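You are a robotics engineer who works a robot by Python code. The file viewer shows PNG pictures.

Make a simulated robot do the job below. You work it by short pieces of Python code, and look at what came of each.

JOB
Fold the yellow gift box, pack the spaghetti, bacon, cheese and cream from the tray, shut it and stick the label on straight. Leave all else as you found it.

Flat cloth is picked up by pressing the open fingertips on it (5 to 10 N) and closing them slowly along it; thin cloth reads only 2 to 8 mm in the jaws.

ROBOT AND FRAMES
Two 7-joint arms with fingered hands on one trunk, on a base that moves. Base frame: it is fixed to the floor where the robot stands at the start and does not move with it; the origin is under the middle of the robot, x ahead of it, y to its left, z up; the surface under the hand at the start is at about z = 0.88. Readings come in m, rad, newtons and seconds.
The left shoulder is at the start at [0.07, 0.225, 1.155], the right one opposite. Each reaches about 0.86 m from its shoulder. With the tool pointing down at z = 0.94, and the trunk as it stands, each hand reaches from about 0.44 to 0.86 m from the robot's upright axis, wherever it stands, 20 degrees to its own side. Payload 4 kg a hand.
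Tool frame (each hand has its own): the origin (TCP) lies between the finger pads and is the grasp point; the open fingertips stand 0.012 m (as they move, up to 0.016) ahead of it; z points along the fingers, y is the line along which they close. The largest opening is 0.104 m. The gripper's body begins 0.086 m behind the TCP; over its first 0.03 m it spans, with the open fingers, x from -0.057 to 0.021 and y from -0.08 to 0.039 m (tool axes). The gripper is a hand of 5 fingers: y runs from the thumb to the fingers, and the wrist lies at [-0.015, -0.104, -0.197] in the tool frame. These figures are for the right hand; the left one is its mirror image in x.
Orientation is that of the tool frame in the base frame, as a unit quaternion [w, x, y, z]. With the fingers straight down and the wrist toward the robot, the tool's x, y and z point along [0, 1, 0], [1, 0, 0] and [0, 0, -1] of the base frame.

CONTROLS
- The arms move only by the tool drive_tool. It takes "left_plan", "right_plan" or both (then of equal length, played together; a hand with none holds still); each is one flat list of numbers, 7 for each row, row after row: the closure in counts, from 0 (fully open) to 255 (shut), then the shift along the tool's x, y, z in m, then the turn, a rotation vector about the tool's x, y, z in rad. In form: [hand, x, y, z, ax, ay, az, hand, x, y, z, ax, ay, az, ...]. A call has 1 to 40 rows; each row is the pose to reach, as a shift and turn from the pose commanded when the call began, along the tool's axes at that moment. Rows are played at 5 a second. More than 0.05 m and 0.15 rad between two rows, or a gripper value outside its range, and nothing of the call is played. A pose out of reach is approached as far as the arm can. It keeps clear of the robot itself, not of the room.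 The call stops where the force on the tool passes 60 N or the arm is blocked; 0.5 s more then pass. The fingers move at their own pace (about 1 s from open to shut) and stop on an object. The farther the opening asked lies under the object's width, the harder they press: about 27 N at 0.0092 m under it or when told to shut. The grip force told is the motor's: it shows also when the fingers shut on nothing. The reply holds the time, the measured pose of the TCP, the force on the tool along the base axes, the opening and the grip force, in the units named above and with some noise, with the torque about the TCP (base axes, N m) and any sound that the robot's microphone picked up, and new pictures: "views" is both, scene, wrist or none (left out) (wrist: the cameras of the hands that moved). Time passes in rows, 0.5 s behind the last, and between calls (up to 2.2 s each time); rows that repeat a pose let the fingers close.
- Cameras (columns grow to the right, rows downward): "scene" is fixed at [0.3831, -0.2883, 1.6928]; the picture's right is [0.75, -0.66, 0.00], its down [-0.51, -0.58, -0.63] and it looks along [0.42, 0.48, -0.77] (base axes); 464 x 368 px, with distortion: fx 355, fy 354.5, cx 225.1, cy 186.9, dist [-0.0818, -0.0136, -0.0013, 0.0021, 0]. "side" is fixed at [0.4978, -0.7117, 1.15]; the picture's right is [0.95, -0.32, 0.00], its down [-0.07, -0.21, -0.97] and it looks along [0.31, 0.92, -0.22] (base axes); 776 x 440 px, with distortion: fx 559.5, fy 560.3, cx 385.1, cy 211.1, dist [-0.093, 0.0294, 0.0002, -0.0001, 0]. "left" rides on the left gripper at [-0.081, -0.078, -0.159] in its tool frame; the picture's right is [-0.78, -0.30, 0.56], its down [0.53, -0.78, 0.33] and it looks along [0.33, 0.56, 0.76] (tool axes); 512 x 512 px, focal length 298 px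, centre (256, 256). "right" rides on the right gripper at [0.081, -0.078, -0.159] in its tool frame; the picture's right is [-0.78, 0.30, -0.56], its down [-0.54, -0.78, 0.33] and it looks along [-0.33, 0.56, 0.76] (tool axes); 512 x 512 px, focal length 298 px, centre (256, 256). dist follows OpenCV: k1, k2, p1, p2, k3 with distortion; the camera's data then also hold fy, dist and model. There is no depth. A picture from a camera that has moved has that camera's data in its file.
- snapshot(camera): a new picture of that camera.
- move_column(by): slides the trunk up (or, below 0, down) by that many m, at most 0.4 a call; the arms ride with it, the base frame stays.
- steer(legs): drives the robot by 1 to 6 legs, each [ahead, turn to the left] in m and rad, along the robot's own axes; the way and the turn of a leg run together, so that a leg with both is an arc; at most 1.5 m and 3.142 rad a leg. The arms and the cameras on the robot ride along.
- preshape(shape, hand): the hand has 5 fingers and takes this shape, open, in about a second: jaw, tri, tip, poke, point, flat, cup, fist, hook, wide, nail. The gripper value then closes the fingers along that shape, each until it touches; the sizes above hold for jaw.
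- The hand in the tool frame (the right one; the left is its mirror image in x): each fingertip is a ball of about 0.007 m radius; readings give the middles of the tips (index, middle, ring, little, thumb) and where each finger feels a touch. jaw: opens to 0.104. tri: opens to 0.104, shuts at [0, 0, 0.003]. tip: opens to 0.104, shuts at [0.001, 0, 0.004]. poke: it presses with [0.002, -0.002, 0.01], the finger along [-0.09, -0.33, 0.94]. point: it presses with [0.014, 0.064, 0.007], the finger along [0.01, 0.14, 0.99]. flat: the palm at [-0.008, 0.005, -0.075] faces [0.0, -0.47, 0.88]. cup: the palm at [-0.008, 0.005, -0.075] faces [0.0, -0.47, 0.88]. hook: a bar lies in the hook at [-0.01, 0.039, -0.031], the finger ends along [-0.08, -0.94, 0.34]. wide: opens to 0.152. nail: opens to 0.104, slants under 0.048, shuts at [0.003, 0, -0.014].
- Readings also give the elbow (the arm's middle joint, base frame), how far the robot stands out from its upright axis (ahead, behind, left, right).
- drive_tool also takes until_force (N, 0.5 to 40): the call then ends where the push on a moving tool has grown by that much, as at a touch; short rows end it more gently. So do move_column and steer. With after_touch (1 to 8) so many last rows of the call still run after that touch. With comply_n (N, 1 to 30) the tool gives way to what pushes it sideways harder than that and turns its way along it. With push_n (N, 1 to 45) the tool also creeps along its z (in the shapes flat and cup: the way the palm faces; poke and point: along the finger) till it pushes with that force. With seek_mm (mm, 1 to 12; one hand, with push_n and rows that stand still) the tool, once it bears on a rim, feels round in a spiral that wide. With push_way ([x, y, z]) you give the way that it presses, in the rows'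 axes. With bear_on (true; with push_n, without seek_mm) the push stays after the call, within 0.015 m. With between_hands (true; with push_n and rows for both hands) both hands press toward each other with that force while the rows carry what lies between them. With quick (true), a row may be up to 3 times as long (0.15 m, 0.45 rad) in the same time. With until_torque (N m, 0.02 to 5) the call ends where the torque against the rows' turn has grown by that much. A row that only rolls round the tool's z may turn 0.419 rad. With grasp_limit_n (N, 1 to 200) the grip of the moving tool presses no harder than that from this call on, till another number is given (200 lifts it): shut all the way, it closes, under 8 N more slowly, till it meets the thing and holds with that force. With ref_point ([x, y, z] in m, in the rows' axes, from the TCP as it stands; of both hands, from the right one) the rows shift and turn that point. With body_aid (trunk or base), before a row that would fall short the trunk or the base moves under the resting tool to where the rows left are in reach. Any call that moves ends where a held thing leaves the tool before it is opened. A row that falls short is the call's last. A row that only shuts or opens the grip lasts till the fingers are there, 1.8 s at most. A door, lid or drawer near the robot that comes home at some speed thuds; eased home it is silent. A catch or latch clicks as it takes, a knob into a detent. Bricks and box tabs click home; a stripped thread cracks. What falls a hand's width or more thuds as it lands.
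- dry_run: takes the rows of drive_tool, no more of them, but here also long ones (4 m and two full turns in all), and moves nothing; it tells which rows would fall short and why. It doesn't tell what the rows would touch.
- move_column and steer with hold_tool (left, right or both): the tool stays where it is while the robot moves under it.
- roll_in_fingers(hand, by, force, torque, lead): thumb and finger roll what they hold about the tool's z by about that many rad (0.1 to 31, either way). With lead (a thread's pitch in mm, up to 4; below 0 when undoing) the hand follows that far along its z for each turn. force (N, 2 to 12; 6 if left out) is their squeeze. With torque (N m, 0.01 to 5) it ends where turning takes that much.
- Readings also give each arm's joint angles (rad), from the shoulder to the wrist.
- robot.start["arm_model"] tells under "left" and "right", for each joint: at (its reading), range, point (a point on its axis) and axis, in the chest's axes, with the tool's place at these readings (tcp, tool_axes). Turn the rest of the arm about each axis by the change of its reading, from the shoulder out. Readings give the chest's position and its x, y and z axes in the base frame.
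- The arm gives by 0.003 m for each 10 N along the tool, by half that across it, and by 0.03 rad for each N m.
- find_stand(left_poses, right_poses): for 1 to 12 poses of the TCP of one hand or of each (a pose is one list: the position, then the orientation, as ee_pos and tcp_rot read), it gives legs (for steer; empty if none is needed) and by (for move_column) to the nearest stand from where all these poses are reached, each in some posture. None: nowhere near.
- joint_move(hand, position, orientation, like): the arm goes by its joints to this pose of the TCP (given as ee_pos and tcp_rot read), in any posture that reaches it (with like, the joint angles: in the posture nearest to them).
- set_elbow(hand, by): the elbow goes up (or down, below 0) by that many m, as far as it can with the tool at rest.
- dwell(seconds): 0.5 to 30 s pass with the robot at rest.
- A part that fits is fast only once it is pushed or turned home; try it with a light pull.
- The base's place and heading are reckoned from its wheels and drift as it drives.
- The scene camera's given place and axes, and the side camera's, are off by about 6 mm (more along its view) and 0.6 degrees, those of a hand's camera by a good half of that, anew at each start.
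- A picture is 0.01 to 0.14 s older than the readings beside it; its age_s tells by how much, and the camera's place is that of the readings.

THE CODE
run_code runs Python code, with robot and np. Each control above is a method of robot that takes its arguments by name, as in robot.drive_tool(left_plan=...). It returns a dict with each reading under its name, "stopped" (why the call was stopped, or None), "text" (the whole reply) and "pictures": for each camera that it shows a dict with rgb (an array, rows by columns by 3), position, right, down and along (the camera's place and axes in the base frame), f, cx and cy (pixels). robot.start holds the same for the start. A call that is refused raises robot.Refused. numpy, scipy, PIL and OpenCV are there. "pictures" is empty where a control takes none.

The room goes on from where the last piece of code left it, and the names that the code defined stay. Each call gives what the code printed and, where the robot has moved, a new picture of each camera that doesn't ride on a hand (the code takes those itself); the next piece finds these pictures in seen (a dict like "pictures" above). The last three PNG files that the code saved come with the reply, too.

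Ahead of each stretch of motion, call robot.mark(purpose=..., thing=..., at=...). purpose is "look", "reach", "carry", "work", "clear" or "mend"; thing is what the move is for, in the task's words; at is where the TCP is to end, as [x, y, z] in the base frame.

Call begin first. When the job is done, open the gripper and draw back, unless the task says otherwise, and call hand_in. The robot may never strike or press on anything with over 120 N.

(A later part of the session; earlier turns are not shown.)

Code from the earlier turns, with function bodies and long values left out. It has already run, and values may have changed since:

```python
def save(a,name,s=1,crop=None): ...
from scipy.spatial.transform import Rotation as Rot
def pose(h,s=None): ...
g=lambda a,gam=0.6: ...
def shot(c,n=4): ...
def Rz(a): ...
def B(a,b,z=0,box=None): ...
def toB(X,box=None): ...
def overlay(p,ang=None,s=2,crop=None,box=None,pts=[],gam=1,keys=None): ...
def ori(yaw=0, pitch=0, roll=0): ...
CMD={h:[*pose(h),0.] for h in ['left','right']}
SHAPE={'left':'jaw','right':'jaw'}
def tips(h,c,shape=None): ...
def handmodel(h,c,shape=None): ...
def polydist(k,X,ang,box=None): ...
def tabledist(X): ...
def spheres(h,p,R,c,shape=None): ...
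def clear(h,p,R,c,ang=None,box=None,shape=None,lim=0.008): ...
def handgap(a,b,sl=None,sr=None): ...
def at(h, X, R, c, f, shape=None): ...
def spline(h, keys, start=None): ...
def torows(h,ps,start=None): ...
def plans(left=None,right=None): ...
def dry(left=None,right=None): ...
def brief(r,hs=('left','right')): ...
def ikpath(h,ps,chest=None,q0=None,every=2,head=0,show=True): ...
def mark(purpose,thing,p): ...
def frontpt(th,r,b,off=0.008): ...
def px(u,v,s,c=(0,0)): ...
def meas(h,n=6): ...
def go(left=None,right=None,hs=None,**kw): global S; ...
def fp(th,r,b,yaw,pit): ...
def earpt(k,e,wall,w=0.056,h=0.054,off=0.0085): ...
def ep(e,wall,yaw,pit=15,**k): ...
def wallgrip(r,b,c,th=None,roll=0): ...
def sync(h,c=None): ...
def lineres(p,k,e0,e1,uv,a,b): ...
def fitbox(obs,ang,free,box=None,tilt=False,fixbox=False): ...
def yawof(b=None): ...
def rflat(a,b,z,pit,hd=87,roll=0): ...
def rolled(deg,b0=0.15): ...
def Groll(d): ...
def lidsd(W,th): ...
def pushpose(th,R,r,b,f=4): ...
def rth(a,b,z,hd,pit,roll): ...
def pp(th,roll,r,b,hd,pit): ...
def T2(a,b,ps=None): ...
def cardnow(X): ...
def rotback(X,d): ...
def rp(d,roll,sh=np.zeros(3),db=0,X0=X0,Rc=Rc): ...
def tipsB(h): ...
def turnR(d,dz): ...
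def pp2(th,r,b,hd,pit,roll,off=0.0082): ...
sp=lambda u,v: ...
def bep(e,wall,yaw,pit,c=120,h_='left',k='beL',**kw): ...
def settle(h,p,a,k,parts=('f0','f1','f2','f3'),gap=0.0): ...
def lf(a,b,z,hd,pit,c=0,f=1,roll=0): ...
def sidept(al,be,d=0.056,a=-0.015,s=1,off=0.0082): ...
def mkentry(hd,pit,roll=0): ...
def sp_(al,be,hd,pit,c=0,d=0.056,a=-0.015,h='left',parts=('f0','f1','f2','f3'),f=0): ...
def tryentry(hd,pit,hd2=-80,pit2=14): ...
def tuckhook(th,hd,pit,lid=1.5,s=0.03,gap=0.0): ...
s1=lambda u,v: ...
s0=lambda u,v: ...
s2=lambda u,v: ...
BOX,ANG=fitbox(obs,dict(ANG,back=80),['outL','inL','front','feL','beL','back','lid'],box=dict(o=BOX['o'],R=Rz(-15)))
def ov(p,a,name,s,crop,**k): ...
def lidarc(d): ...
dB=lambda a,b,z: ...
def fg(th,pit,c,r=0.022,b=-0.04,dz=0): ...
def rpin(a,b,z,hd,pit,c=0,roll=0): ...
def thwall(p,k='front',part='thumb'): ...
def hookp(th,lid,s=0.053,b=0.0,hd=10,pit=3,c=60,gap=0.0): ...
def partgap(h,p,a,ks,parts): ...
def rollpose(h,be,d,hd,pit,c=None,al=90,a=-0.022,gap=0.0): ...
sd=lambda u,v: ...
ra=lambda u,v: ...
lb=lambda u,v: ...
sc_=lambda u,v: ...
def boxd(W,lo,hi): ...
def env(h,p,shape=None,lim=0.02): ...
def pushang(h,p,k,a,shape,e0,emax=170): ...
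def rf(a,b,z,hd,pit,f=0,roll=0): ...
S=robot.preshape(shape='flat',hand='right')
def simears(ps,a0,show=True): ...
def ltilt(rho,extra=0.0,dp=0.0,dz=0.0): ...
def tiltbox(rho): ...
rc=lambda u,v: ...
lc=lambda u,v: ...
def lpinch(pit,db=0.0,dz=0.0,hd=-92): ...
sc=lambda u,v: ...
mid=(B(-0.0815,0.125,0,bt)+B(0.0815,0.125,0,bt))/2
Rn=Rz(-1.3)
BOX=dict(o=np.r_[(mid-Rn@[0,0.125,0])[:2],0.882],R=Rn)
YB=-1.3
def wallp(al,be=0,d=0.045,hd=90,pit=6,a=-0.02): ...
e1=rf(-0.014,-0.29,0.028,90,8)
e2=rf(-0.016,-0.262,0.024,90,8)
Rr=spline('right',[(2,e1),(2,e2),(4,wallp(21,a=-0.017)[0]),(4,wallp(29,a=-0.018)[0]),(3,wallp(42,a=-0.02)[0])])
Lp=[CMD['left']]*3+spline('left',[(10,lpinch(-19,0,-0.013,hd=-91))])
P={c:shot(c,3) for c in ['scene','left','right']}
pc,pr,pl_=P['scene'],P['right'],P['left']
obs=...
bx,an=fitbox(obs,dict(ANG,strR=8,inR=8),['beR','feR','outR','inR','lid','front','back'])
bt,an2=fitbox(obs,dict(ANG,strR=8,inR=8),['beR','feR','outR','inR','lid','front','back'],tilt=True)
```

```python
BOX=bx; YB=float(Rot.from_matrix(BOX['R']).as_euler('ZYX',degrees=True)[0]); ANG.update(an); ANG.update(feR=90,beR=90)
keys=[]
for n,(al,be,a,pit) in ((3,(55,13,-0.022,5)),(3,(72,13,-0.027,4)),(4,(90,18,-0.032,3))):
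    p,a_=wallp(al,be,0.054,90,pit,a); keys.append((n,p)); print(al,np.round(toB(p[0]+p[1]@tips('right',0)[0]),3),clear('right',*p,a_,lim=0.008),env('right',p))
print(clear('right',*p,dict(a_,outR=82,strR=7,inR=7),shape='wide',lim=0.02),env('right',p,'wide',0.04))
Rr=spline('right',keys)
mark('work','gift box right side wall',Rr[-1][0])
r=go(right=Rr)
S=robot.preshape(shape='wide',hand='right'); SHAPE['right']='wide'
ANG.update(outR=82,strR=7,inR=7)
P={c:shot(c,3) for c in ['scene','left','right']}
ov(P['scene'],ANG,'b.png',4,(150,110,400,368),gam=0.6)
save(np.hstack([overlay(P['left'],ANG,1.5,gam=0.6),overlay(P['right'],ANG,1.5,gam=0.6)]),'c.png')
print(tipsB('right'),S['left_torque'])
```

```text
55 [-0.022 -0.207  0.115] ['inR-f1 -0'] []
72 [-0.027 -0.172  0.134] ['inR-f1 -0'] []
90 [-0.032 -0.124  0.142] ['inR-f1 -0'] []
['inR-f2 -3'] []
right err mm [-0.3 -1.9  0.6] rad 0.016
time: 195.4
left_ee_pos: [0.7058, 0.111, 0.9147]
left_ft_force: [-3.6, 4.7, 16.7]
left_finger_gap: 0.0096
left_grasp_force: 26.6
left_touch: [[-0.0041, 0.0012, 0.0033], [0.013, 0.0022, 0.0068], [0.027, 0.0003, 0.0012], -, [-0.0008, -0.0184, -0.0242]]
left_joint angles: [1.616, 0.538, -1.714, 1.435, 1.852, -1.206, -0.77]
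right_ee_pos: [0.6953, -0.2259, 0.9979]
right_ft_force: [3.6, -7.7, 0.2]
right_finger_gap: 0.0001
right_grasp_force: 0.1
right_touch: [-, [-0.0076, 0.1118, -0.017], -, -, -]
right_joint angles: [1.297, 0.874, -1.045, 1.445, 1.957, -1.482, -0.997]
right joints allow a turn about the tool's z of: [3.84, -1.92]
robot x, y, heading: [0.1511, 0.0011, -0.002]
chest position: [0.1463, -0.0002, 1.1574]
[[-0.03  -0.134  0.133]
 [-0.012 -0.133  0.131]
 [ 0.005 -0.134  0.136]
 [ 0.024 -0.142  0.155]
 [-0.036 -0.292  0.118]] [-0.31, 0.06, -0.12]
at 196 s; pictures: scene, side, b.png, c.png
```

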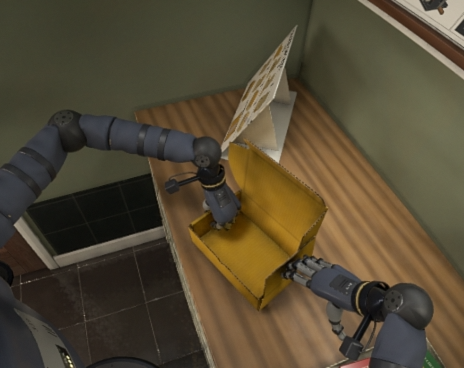

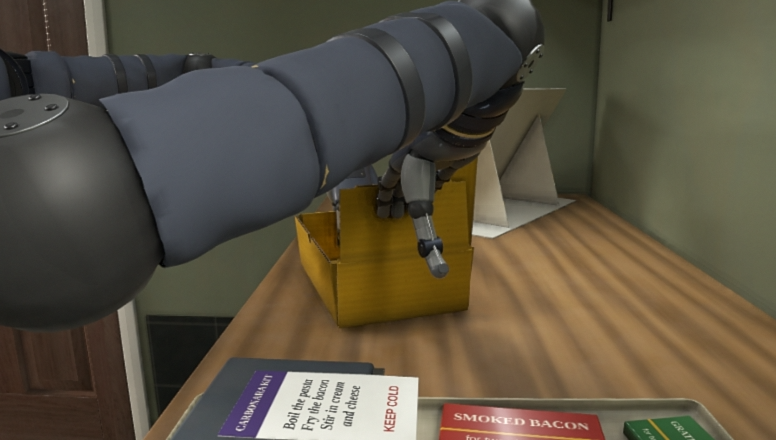

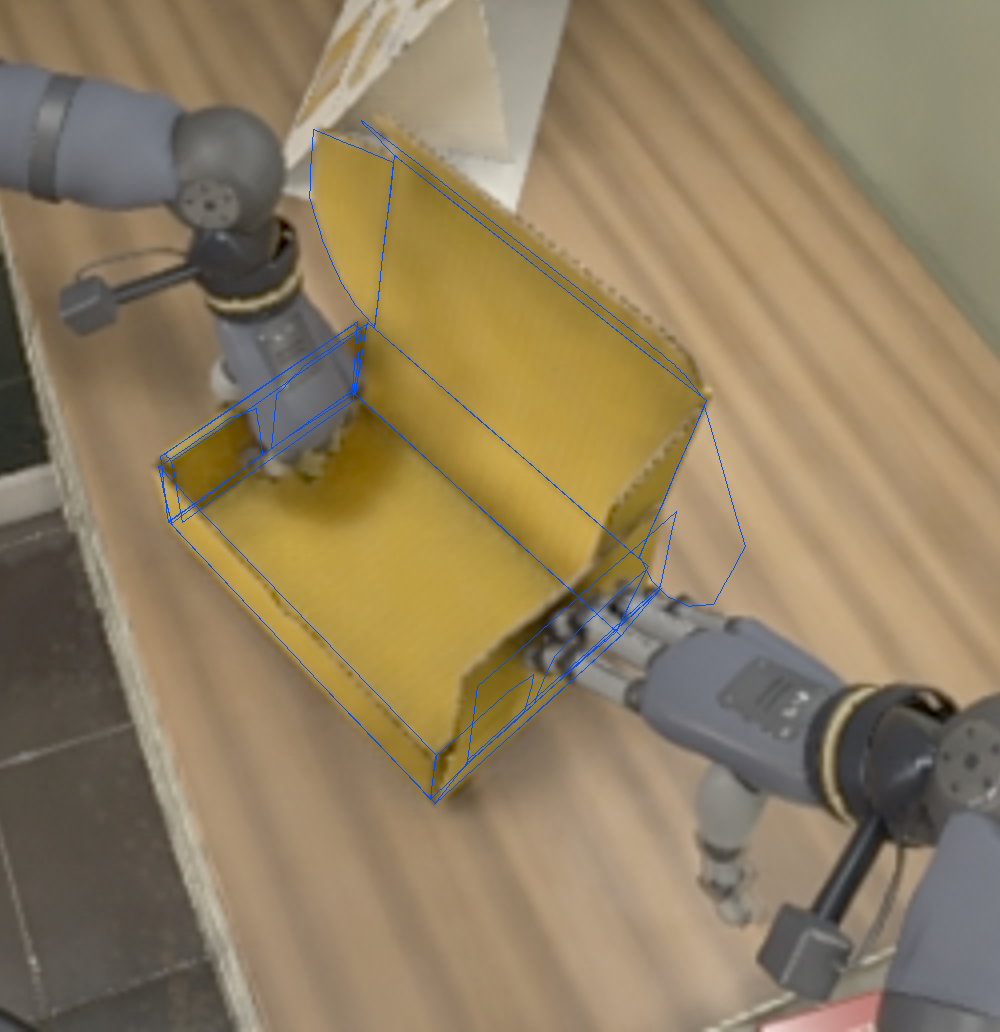

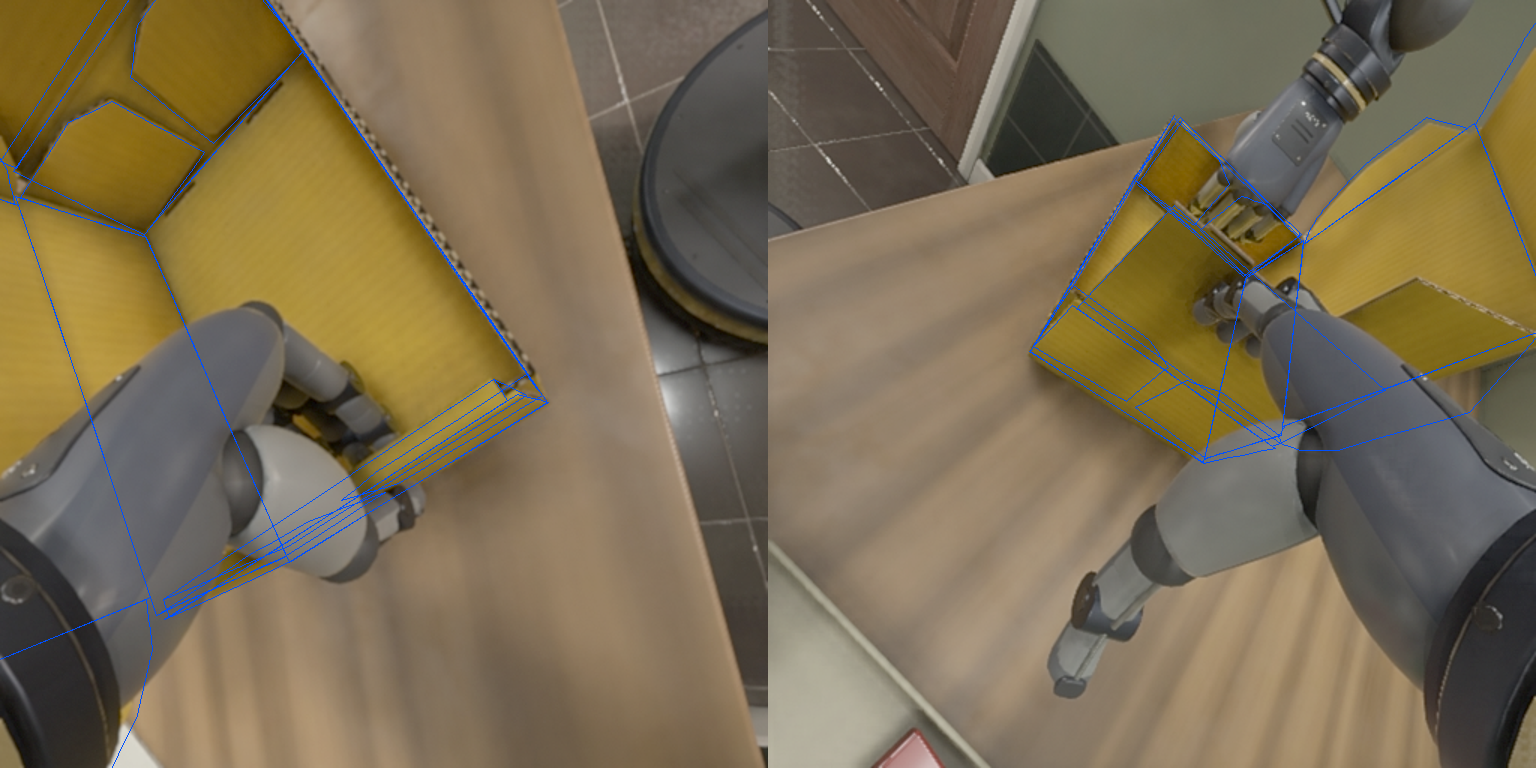

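```python
pc,pr,pl_=shot('scene',8),P['right'],P['left']
save(g(pc['rgb'],0.6),'a.png',9,(240,190,350,320))
obs=[(pc,'inR',(-0.076,-0.286),sc(460,675)),(pc,'front',(-0.1585,0.1212),sc(157,467)),(pc,'lid',(0.3155,-0.114),sc(712,393)),(pc,'base',(-0.0815,0.1248),sc(172,520)),(pc,'base',(-0.0815,-0.1248),sc(440,803)),
(pr,'inR',(-0.076,-0.286),rc(1178,203)),(pr,'base',(-0.0815,-0.1248),rc(1030,349)),(pr,'front',(-0.1585,0.1212),rc(1175,117)),(pr,'outR',(-0.082,-0.2028),rc(1076,291)),(pr,'dfR',(0.2865,-0.183),rc(1418,279)),(pc,'dfR',(0.2865,-0.183),sc(610,512)),
(pl_,'beR',(0.0835,-0.199),lc(203,150)),(pl_,'feR',(-0.0835,-0.199),lc(208,138)),(pl_,'base',(0.0815,-0.1248),lc(146,233)),(pl_,'base',(-0.043,-0.1187),lc(265,104)),(pl_,'base',(-0.0815,0.1248),lc(547,404)),(pl_,'back',(0.1585,-0.1212),lc(20,196))]
bx,an=fitbox(obs,dict(ANG,dfR=80),['beR','feR','outR','inR','lid','front','back','dfR'])
ov(pc,an,'b.png',9,(240,190,350,320),gam=0.6,box=bx)
print(S['right_ft_force'],S['left_ft_force'],S['right_touch'])
```

```text
o [0.7186, -0.0073, 0.882] zyx [-0.56, 0.0, 0.0] {'beR': 87.5, 'feR': 85.9, 'outR': 88.0, 'inR': -4.2, 'lid': 1.9, 'front': 84.8, 'back': 85.2, 'dfR': 83.4} res [2.9, 1.6, 0.1, -0.3, -0.4, 1.1, -0.8, 0.0, -1.5, 0.0, -0.9, -2.6, 0.4, 0.6, -0.3, -1.0, 1.9, 1.2, -0.2, -1.0, 2.8, -0.5, 0.3, -0.2, 1.3, -0.6, -1.5, 0.0, -0.9, 1.2, 0.3, 0.2, -2.3, -0.5]
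[0.7, -2.2, 0.1] [-1.8, 1.9, 14.7] [None, [-0.0103, 0.0933, -0.0278], None, None, None]
at 196 s; pictures: a.png, b.png
```

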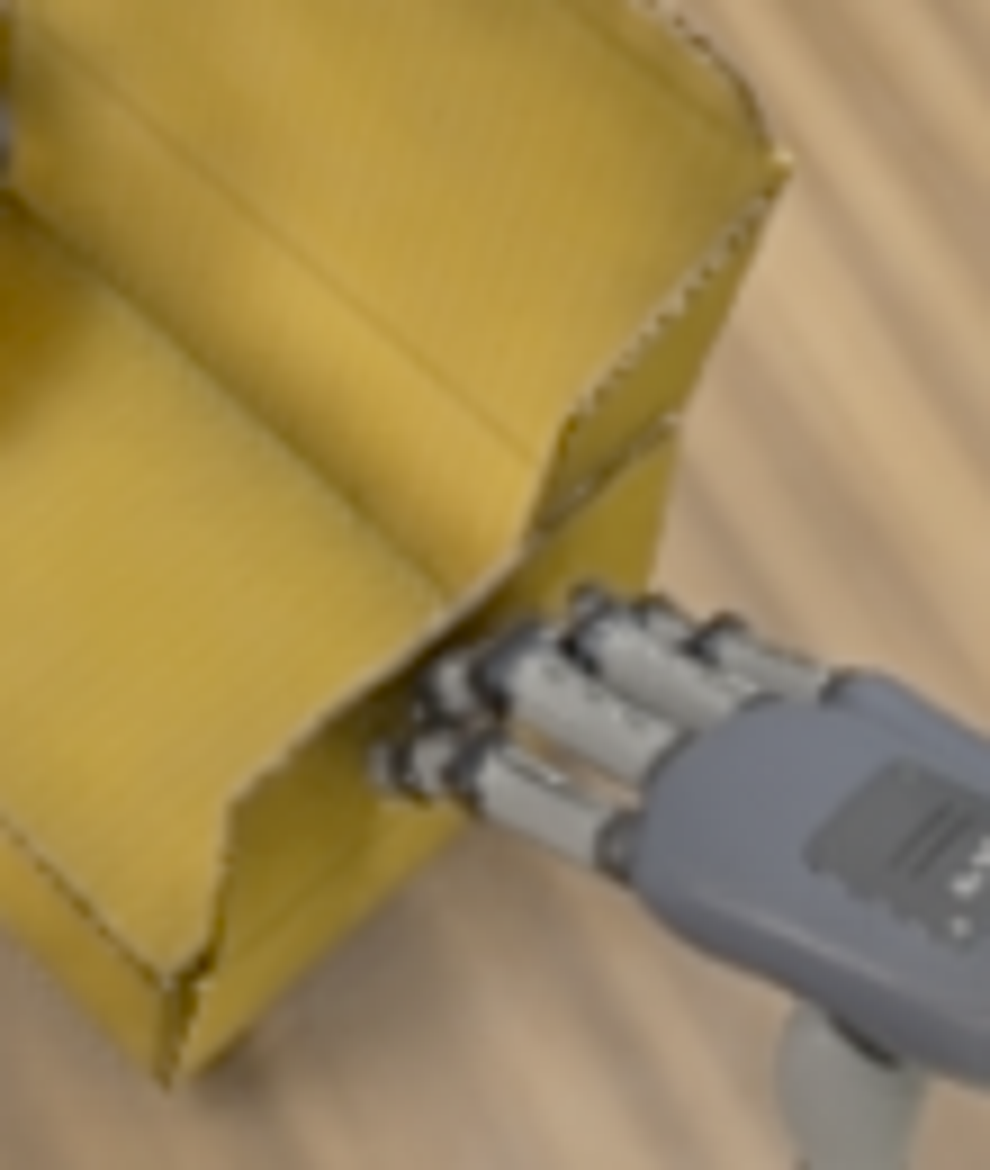

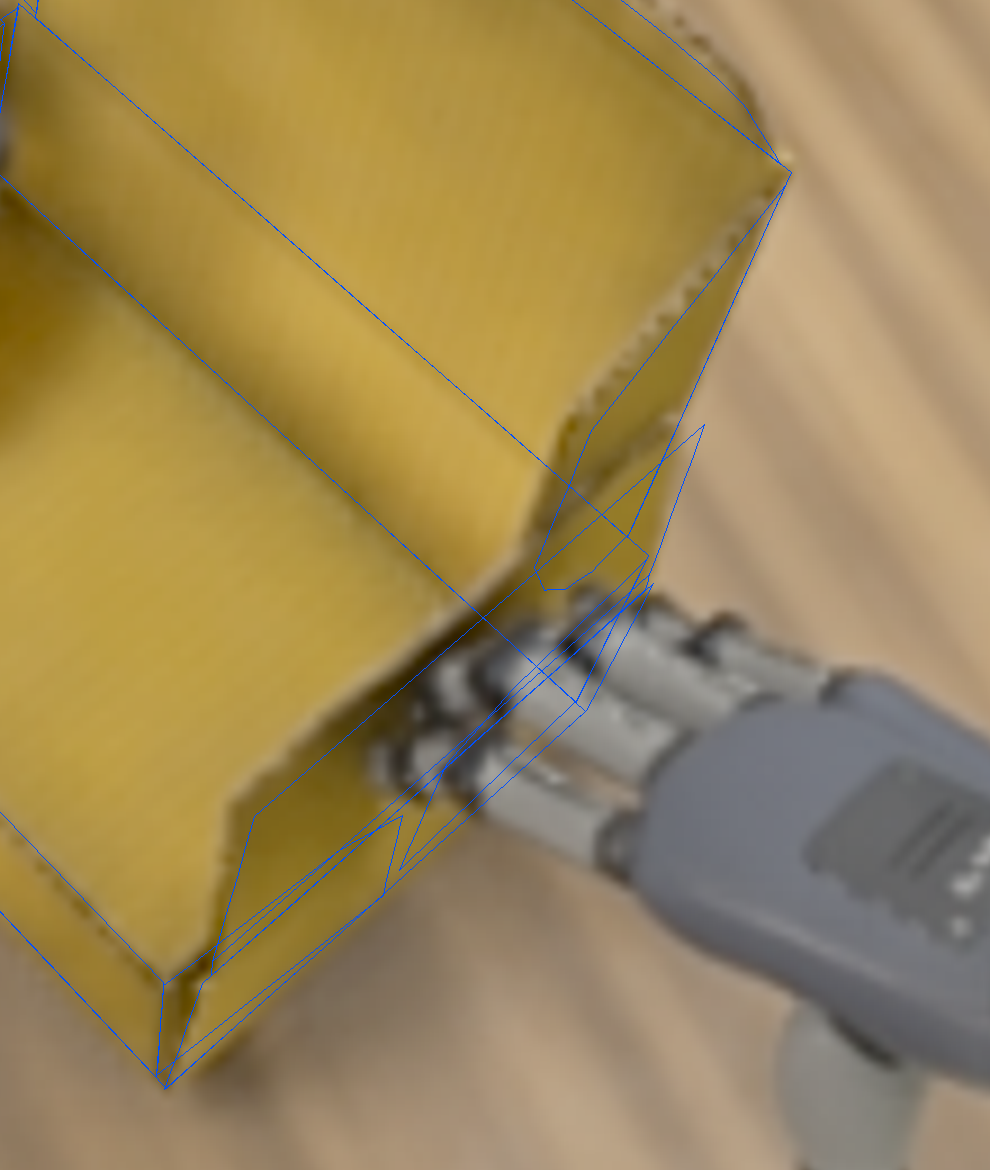

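```python
BOX=bx; YB=float(Rot.from_matrix(BOX['R']).as_euler('ZYX',degrees=True)[0]); ANG.update(an); ANG.update(feR=90,beR=90,dfR=88)
keys=[]
for n,(be,d,pit,c) in ((3,(22,.052,3,0)),(4,(44,.05,3,0)),(4,(66,.047,2,0)),(4,(88,.044,1,25))):
    p,a_=sp_(91,be,90,pit,c,d,-0.024,'right'); keys.append((n,p)); print(be,np.round(toB(p[0]+p[1]@tips('right',c)[0]),3),clear('right',*p,dict(a_,dfR=160 if be>30 else 130),lim=0.008),clear('right',*p,dict(a_,dfR=88),lim=0.008)[-1:],env('right',p),handgap((*pose('left'),255),p)[0])
Rr=spline('right',keys)
mark('work','gift box right side wall',Rr[-1][0])
r=go(right=Rr)
ANG.update(outR=91,strR=44,inR=44)
P={c:shot(c,3) for c in ['scene','left','right']}
ov(P['scene'],ANG,'b.png',4,(150,110,400,368),gam=0.6)
save(np.hstack([overlay(P['left'],None,1.5,gam=0.6),overlay(P['right'],ANG,1.5,gam=0.6)]),'c.png')
print(tipsB('right'),S['left_torque'])
```

```text
22 [-0.024 -0.11   0.136] ['inR-f1 -0'] ['dfR-f3 -6'] [] 0.162
44 [-0.024 -0.092  0.127] ['inR-f1 -0'] ['dfR-f3 -8'] [] 0.143
66 [-0.024 -0.08   0.111] ['inR-f1 -0'] ['dfR-f3 -10'] [] 0.13
88 [-0.024 -0.075  0.094] ['inR-f1 -0'] ['dfR-f3 -9'] [] 0.124
right err mm [-0.5  2.3  0.1] rad 0.009
time: 199.9
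left_ee_pos: [0.7047, 0.1112, 0.9151]
left_ft_force: [-0.5, 1.6, 15.1]
left_finger_gap: 0.0096
left_grasp_force: 27.1
left_touch: [[-0.0034, 0.0024, 0.0031], [0.0116, 0.0023, 0.0062], [0.0267, -0.0003, 0.0011], -, [0.0004, -0.01, -0.0009]]
left_joint angles: [1.623, 0.532, -1.717, 1.433, 1.848, -1.21, -0.763]
right_ee_pos: [0.6987, -0.1535, 0.9616]
right_ft_force: [-0.5, 0.3, 1.8]
right_finger_gap: 0.134
right_grasp_force: 0.1
right_touch: [[0.0086, 0.0678, 0.0019], -, -, [-0.0531, 0.0512, -0.0604], -]
right_joint angles: [1.286, 0.752, -1.127, 1.496, 1.857, -1.361, -0.887]
right joints allow a turn about the tool's z of: [3.665, -2.094]
robot x, y, heading: [0.1511, 0.0011, -0.002]
chest position: [0.1457, 0.0006, 1.1536]
[[-0.023 -0.082  0.086]
 [-0.008 -0.077  0.087]
 [ 0.01  -0.071  0.092]
 [ 0.026 -0.076  0.113]
 [-0.019 -0.192  0.074]] [-0.33, 0.04, -0.08]
at 200 s; pictures: scene, side, b.png, c.png
```

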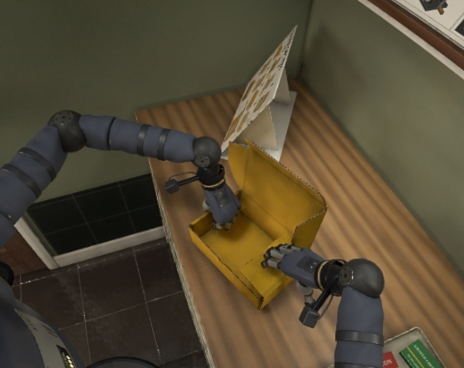

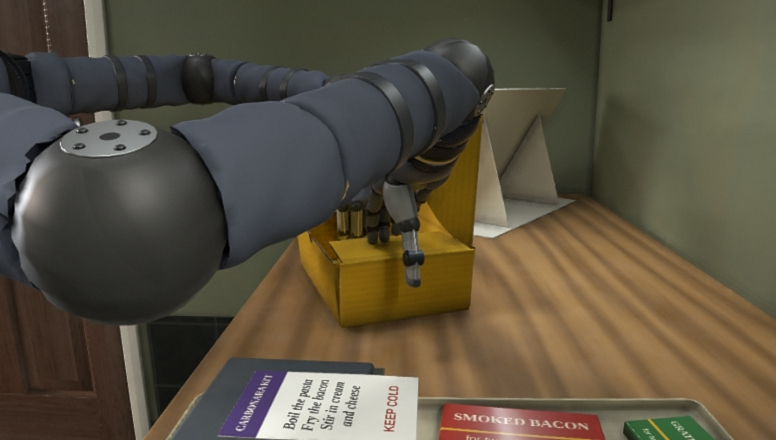

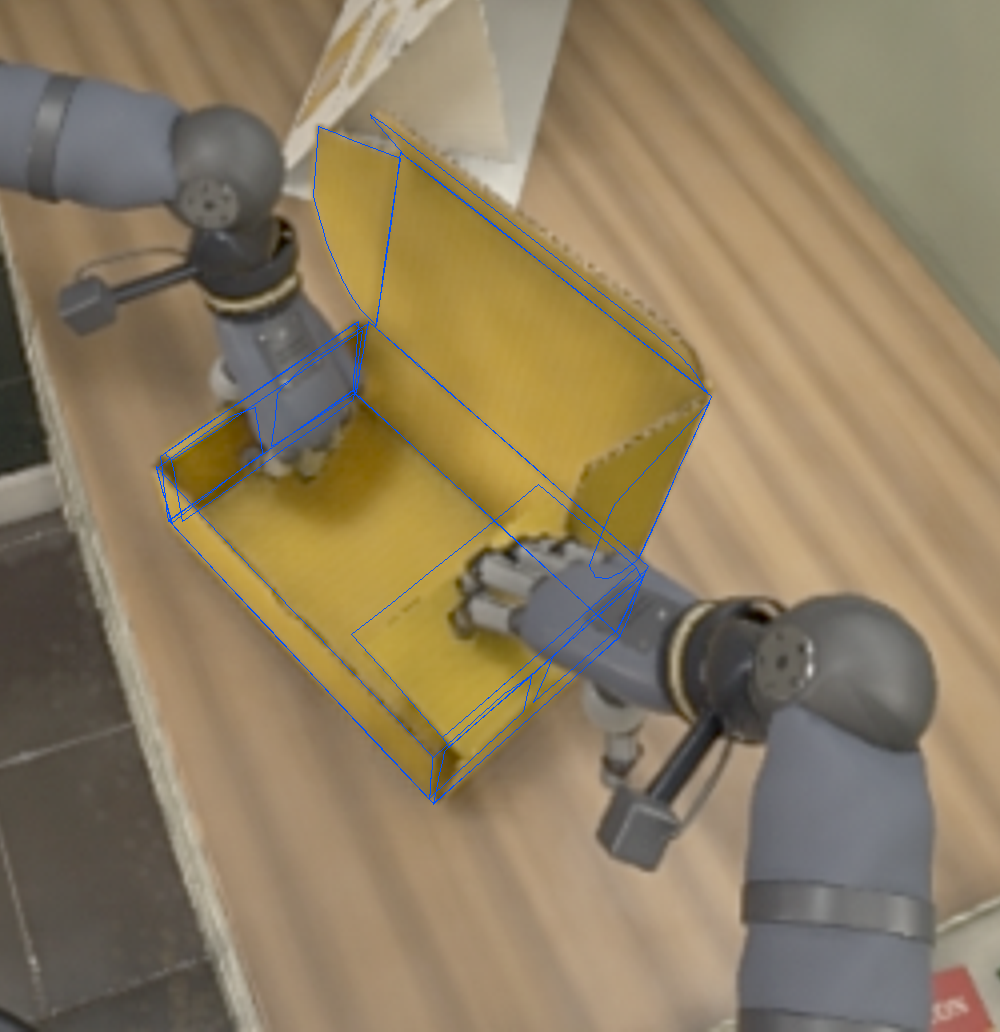

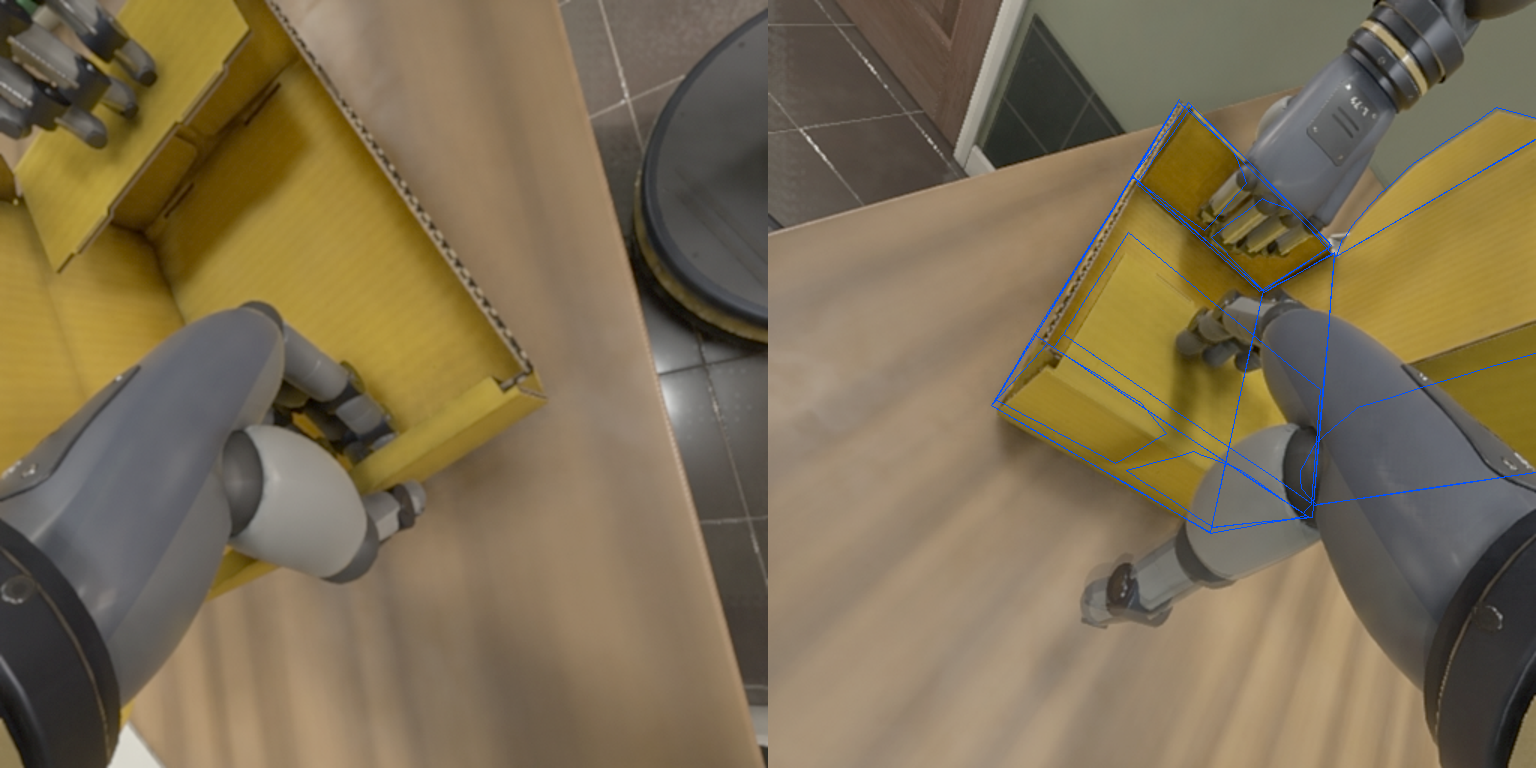

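```python
s=robot.snapshot(camera='right'); print({k:s[k] for k in s if 'right_' in k or k=='time'}); print(S['right_fingertips'],tips('right',25))
if 'right_fingertips' in s: S=s; print(tipsB('right'))
Rr=[]
for be,d,hd,pit,c in ((93,.043,90,0,60),(98,.043,90,-1,95),(103,.044,90,-3,128),(110,.045,90,-5,155),(119,.046,90,-7,None),(129,.047,90,-9,None),(140,.048,90,-11,None),(151,.047,90,-12,None),(161,.046,90,-12,None),(170,.045,90,-12,None),(177,.044,90,-12,None),(181,.044,90,-12,None)):
    p,a_=rollpose('right',be,d,hd,pit,c,a=-0.024); Rr.append(p)
    T=toB(p[0]+tips('right',p[2])@p[1].T)
    print(be,p[2],np.round(toB(p[0]),3),np.round(T[1],3),np.round(T[4],3),clear('right',*p,dict(a_,dfR=130),lim=0.003),handgap((*pose('left'),255),p))
q=ikpath('right',Rr,every=4); print(torows('right',Rr)[1])
```

```text
{}
[[0.005, 0.0642, -0.0048], [-0.0102, 0.07, -0.0059], [-0.0284, 0.0756, -0.0107], [-0.0442, 0.0716, -0.0317], [0.001, -0.0457, 0.0045]] [[ 6.00000000e-03  7.43764706e-02 -1.27764706e-02]
 [-1.03686275e-02  7.42862745e-02 -1.07019608e-02]
 [-2.76313725e-02  7.49254902e-02 -1.40705882e-02]
 [-4.49764706e-02  6.73647059e-02 -3.06705882e-02]
 [-9.01960784e-05 -7.56470588e-02 -1.21529412e-02]]
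93 60 [-0.018 -0.14   0.08 ] [-0.008 -0.076  0.088] [-0.018 -0.206  0.09 ] ['inR-f1 -0'] (np.float64(0.122), 'palm', 'f1')
98 95 [-0.018 -0.13   0.079] [-0.007 -0.076  0.084] [-0.018 -0.184  0.088] ['inR-f1 -0'] (np.float64(0.112), 'palm', 'f1')
103 128 [-0.018 -0.119  0.078] [-0.007 -0.074  0.08 ] [-0.018 -0.164  0.086] ['inR-f1 -0'] (np.float64(0.102), 'palm', 'f1')
110 155 [-0.018 -0.11   0.075] [-0.007 -0.074  0.074] [-0.018 -0.147  0.082] ['inR-f1 -0', 'dfR-f3 3'] (np.float64(0.095), 'palm', 'f1')
119 180 [-0.018 -0.103  0.069] [-0.007 -0.074  0.066] [-0.018 -0.133  0.074] ['outR-thumb -0', 'strR-thumb 1', 'inR-f1 -0', 'dfR-palm -1'] (np.float64(0.092), 'palm', 'f1')
129 186 [-0.018 -0.104  0.061] [-0.007 -0.077  0.057] [-0.018 -0.131  0.067] ['feR-thumb 2', 'outR-thumb -1', 'strR-thumb 1', 'inR-f1 -0', 'dfR-palm -1'] (np.float64(0.093), 'palm', 'f1')
140 192 [-0.018 -0.106  0.053] [-0.007 -0.081  0.048] [-0.018 -0.132  0.059] ['feR-thumb 3', 'outR-thumb -1', 'strR-thumb 2', 'inR-f1 -0', 'dfR-palm 1'] (np.float64(0.097), 'palm', 'f1')
151 204 [-0.018 -0.109  0.048] [-0.007 -0.088  0.042] [-0.018 -0.132  0.053] ['feR-thumb 2', 'outR-thumb -1', 'inR-f1 -0'] (np.float64(0.105), 'palm', 'f1')
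161 216 [-0.018 -0.113  0.043] [-0.007 -0.095  0.038] [-0.018 -0.132  0.047] ['feR-thumb 3', 'outR-thumb -1', 'inR-f1 0'] (np.float64(0.112), 'palm', 'f1')
170 228 [-0.018 -0.116  0.041] [-0.007 -0.102  0.035] [-0.018 -0.132  0.043] ['feR-thumb 3', 'outR-thumb -1', 'inR-f1 0'] (np.float64(0.118), 'palm', 'f1')
177 237 [-0.018 -0.119  0.04 ] [-0.007 -0.107  0.035] [-0.018 -0.132  0.041] ['feR-thumb 3', 'outR-thumb -1', 'inR-f1 0'] (np.float64(0.121), 'palm', 'palm')
181 243 [-0.018 -0.12   0.039] [-0.007 -0.11   0.034] [-0.018 -0.132  0.039] ['feR-thumb 2', 'outR-thumb -1', 'inR-f1 0'] (np.float64(0.122), 'palm', 'palm')
0 [ 1.3   0.73 -1.14  1.49  1.83 -1.37 -0.86] e0 a0 elb [ 0.47 -0.43  1.09]
4 [ 1.36  0.61 -1.23  1.48  1.73 -1.38 -0.74] e0 a0 elb [ 0.49 -0.4   1.1 ]
8 [ 1.36  0.6  -1.29  1.48  1.67 -1.38 -0.73] e0 a0 elb [ 0.49 -0.4   1.1 ]
11 [ 1.36  0.62 -1.3   1.48  1.68 -1.38 -0.75] e0 a0 elb [ 0.49 -0.4   1.1 ]
[0.01082943 0.03490659]
at 200 s; pictures: none, as the robot has not moved
```

```python
pr=shot('right',2); p_,R_=pose('right')
pts=[p_+R_@np.array(v) for v in S['right_fingertips']]+[p_+R_@tips('right',25)[4]]
save(overlay(pr,None,2,gam=0.6,pts=pts),'a.png'); print(s['text'][:400])
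```

```text
taken
at 200 s; pictures: a.png
```

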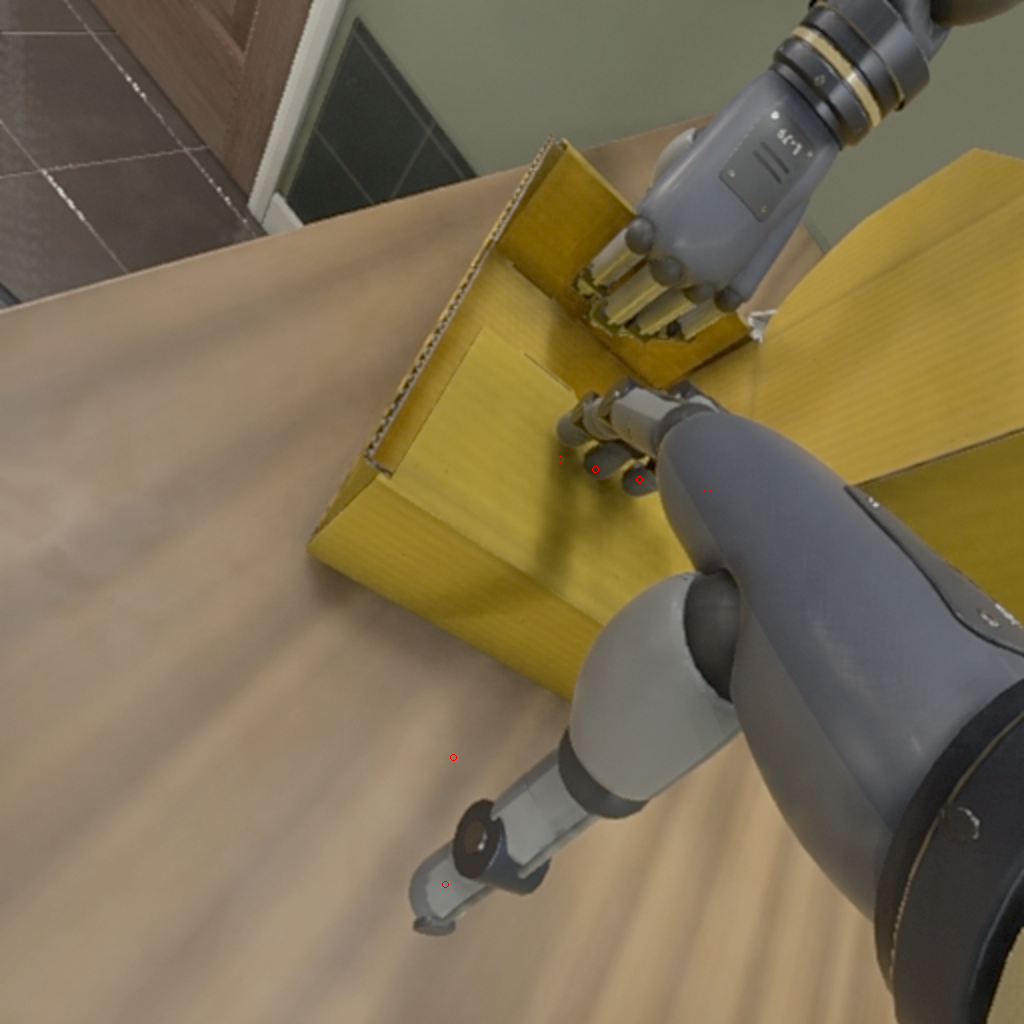

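```python
R2=list(Rr[:8])
for p,z,c in zip(Rr[8:],(0.044,0.044,0.045,0.046),(218,231,244,255)):
    q=toB(p[0]); R2.append((B(q[0],q[1],z),p[1],c))
R2+=[R2[-1]]*2
mark('work','gift box right side wall',R2[-1][0])
r=go(right=R2)
ANG.update(outR=90,strR=85,inR=95)
P={c:shot(c,3) for c in ['scene','left','right']}
save(np.hstack([overlay(P['left'],None,1.5,gam=0.6),overlay(P['right'],None,1.5,gam=0.6)]),'c.png')
save(g(shot('left',6)['rgb'],0.55),'a.png',5,(0,0,230,190))
print(tipsB('right'))
```

```text
right err mm [-0.5  0.4  4.4] rad 0.008
time: 203.7
left_ee_pos: [0.7047, 0.1113, 0.915]
left_ft_force: [-0.2, 2.9, 14.0]
left_mean force: [0.73, 2.0, 13.33]
left_finger_gap: 0.0087
left_grasp_force: 26.8
left_touch: [[-0.0038, 0.0015, 0.0038], [0.013, 0.0019, 0.006], [0.0254, -0.0001, 0.0023], -, [-0.0008, -0.0108, -0.001]]
left_joint angles: [1.62, 0.532, -1.717, 1.431, 1.847, -1.208, -0.764]
right_ee_pos: [0.6989, -0.1265, 0.9324]
right_ft_force: [-1.3, -6.8, 11.3]
right_mean force: [-0.63, -4.03, 10.07]
right_finger_gap: 0.0182
right_grasp_force: 26.7
right_touch: [[0.0054, 0.0084, 0.0039], [-0.0121, 0.0085, 0.0035], [-0.028, 0.0068, 0.0009], -, [0.0015, -0.0062, 0.0001]]
right_joint angles: [1.356, 0.621, -1.272, 1.489, 1.674, -1.396, -0.74]
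right joints allow a turn about the tool's z of: [3.665, -2.269]
robot x, y, heading: [0.1511, 0.0011, -0.002]
chest position: [0.1459, -0.0012, 1.155]
[[-0.024 -0.108  0.046]
 [-0.008 -0.107  0.047]
 [ 0.009 -0.107  0.048]
 [ 0.025 -0.102  0.06 ]
 [-0.019 -0.131  0.051]]
at 204 s; pictures: scene, side, c.png, a.png
```

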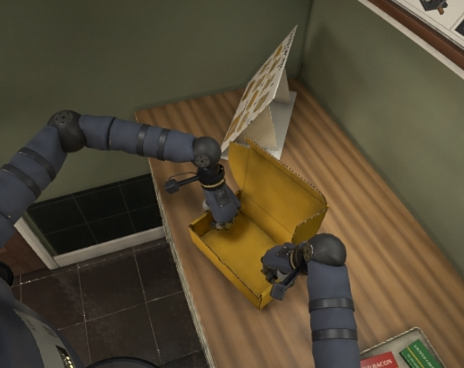

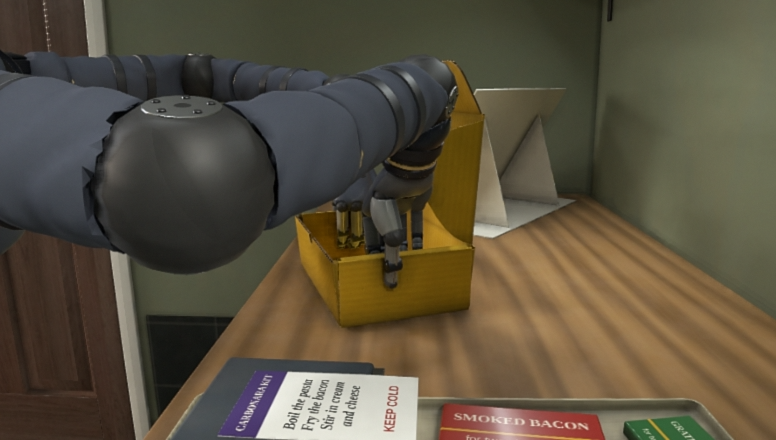

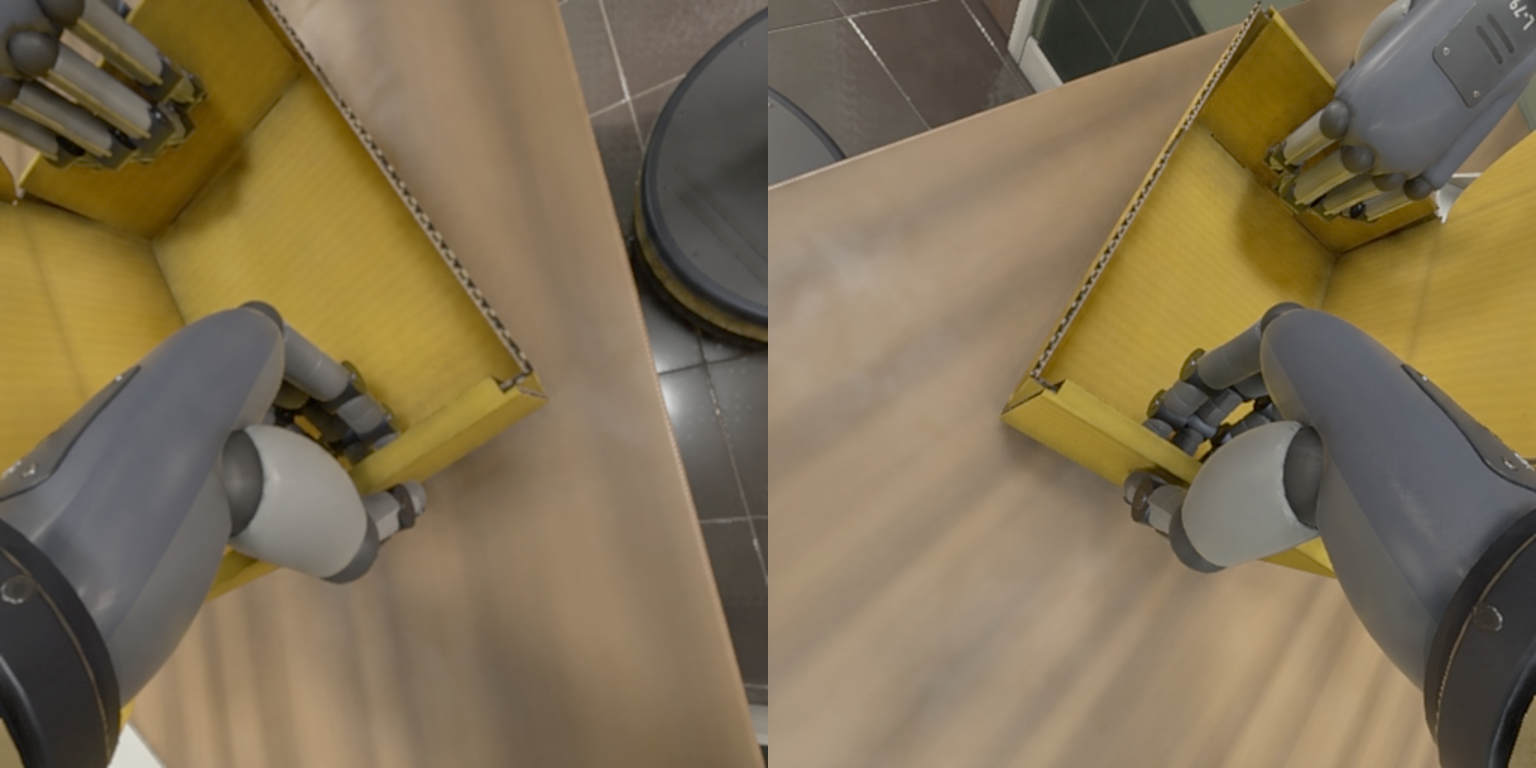

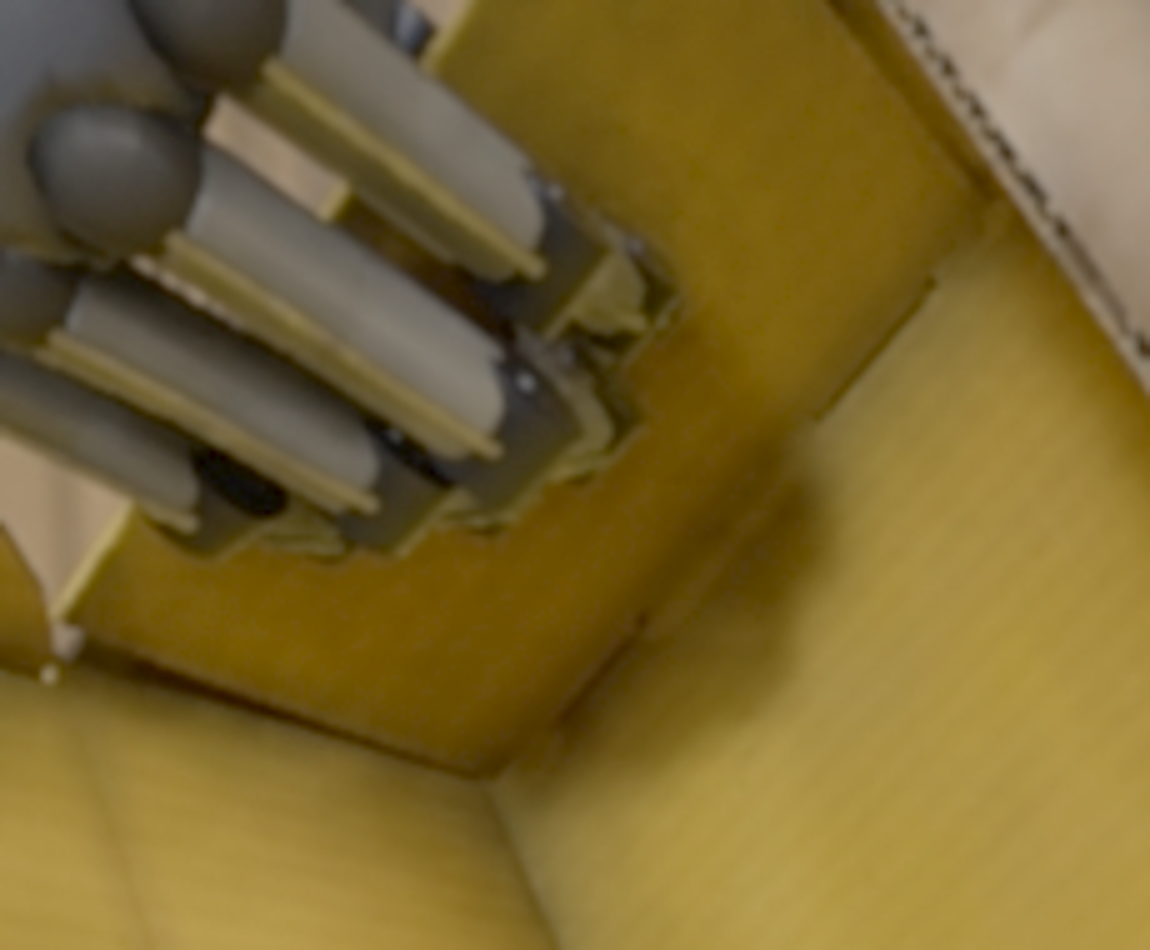

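```python
p0,R0,_=CMD['right']
R2=[(p0+[0,0,-z]+dB(0,-min(z,0.002),0),R0,255) for z in (0.001,0.004,0.008,0.012,0.016)]
r=go(right=R2)
save(g(shot('left',6)['rgb'],0.55),'a.png',5,(0,0,230,190))
print(tipsB('right'))
```

```text
right err mm [ 0.5  1.  14.4] rad 0.015
time: 205.8
left_ee_pos: [0.7045, 0.1115, 0.9151]
left_ft_force: [2.9, 1.4, 12.4]
left_finger_gap: 0.0086
left_grasp_force: 26.8
left_touch: [[-0.0041, 0.0021, 0.0043], [0.0141, 0.002, 0.007], [0.026, -0.0005, 0.0025], -, [0.0001, -0.01, -0.0008]]
left_joint angles: [1.62, 0.531, -1.717, 1.428, 1.847, -1.206, -0.766]
right_ee_pos: [0.6999, -0.1279, 0.9264]
right_ft_force: [-1.1, -4.8, 24.9]
right_finger_gap: 0.0128
right_grasp_force: 26.9
right_touch: [[0.0061, 0.0044, 0.0029], [-0.0106, 0.0041, 0.0021], -, -, [0.0018, -0.0063, 0.0003]]
right_joint angles: [1.34, 0.625, -1.271, 1.491, 1.662, -1.381, -0.747]
right joints allow a turn about the tool's z of: [3.665, -2.269]
robot x, y, heading: [0.1511, 0.0011, -0.002]
chest position: [0.1446, 0.0006, 1.1547]
heard: click, click
[[-0.023 -0.113  0.04 ]
 [-0.006 -0.113  0.042]
 [ 0.01  -0.111  0.043]
 [ 0.025 -0.108  0.054]
 [-0.018 -0.132  0.045]]
at 206 s; pictures: scene, side, a.png
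```

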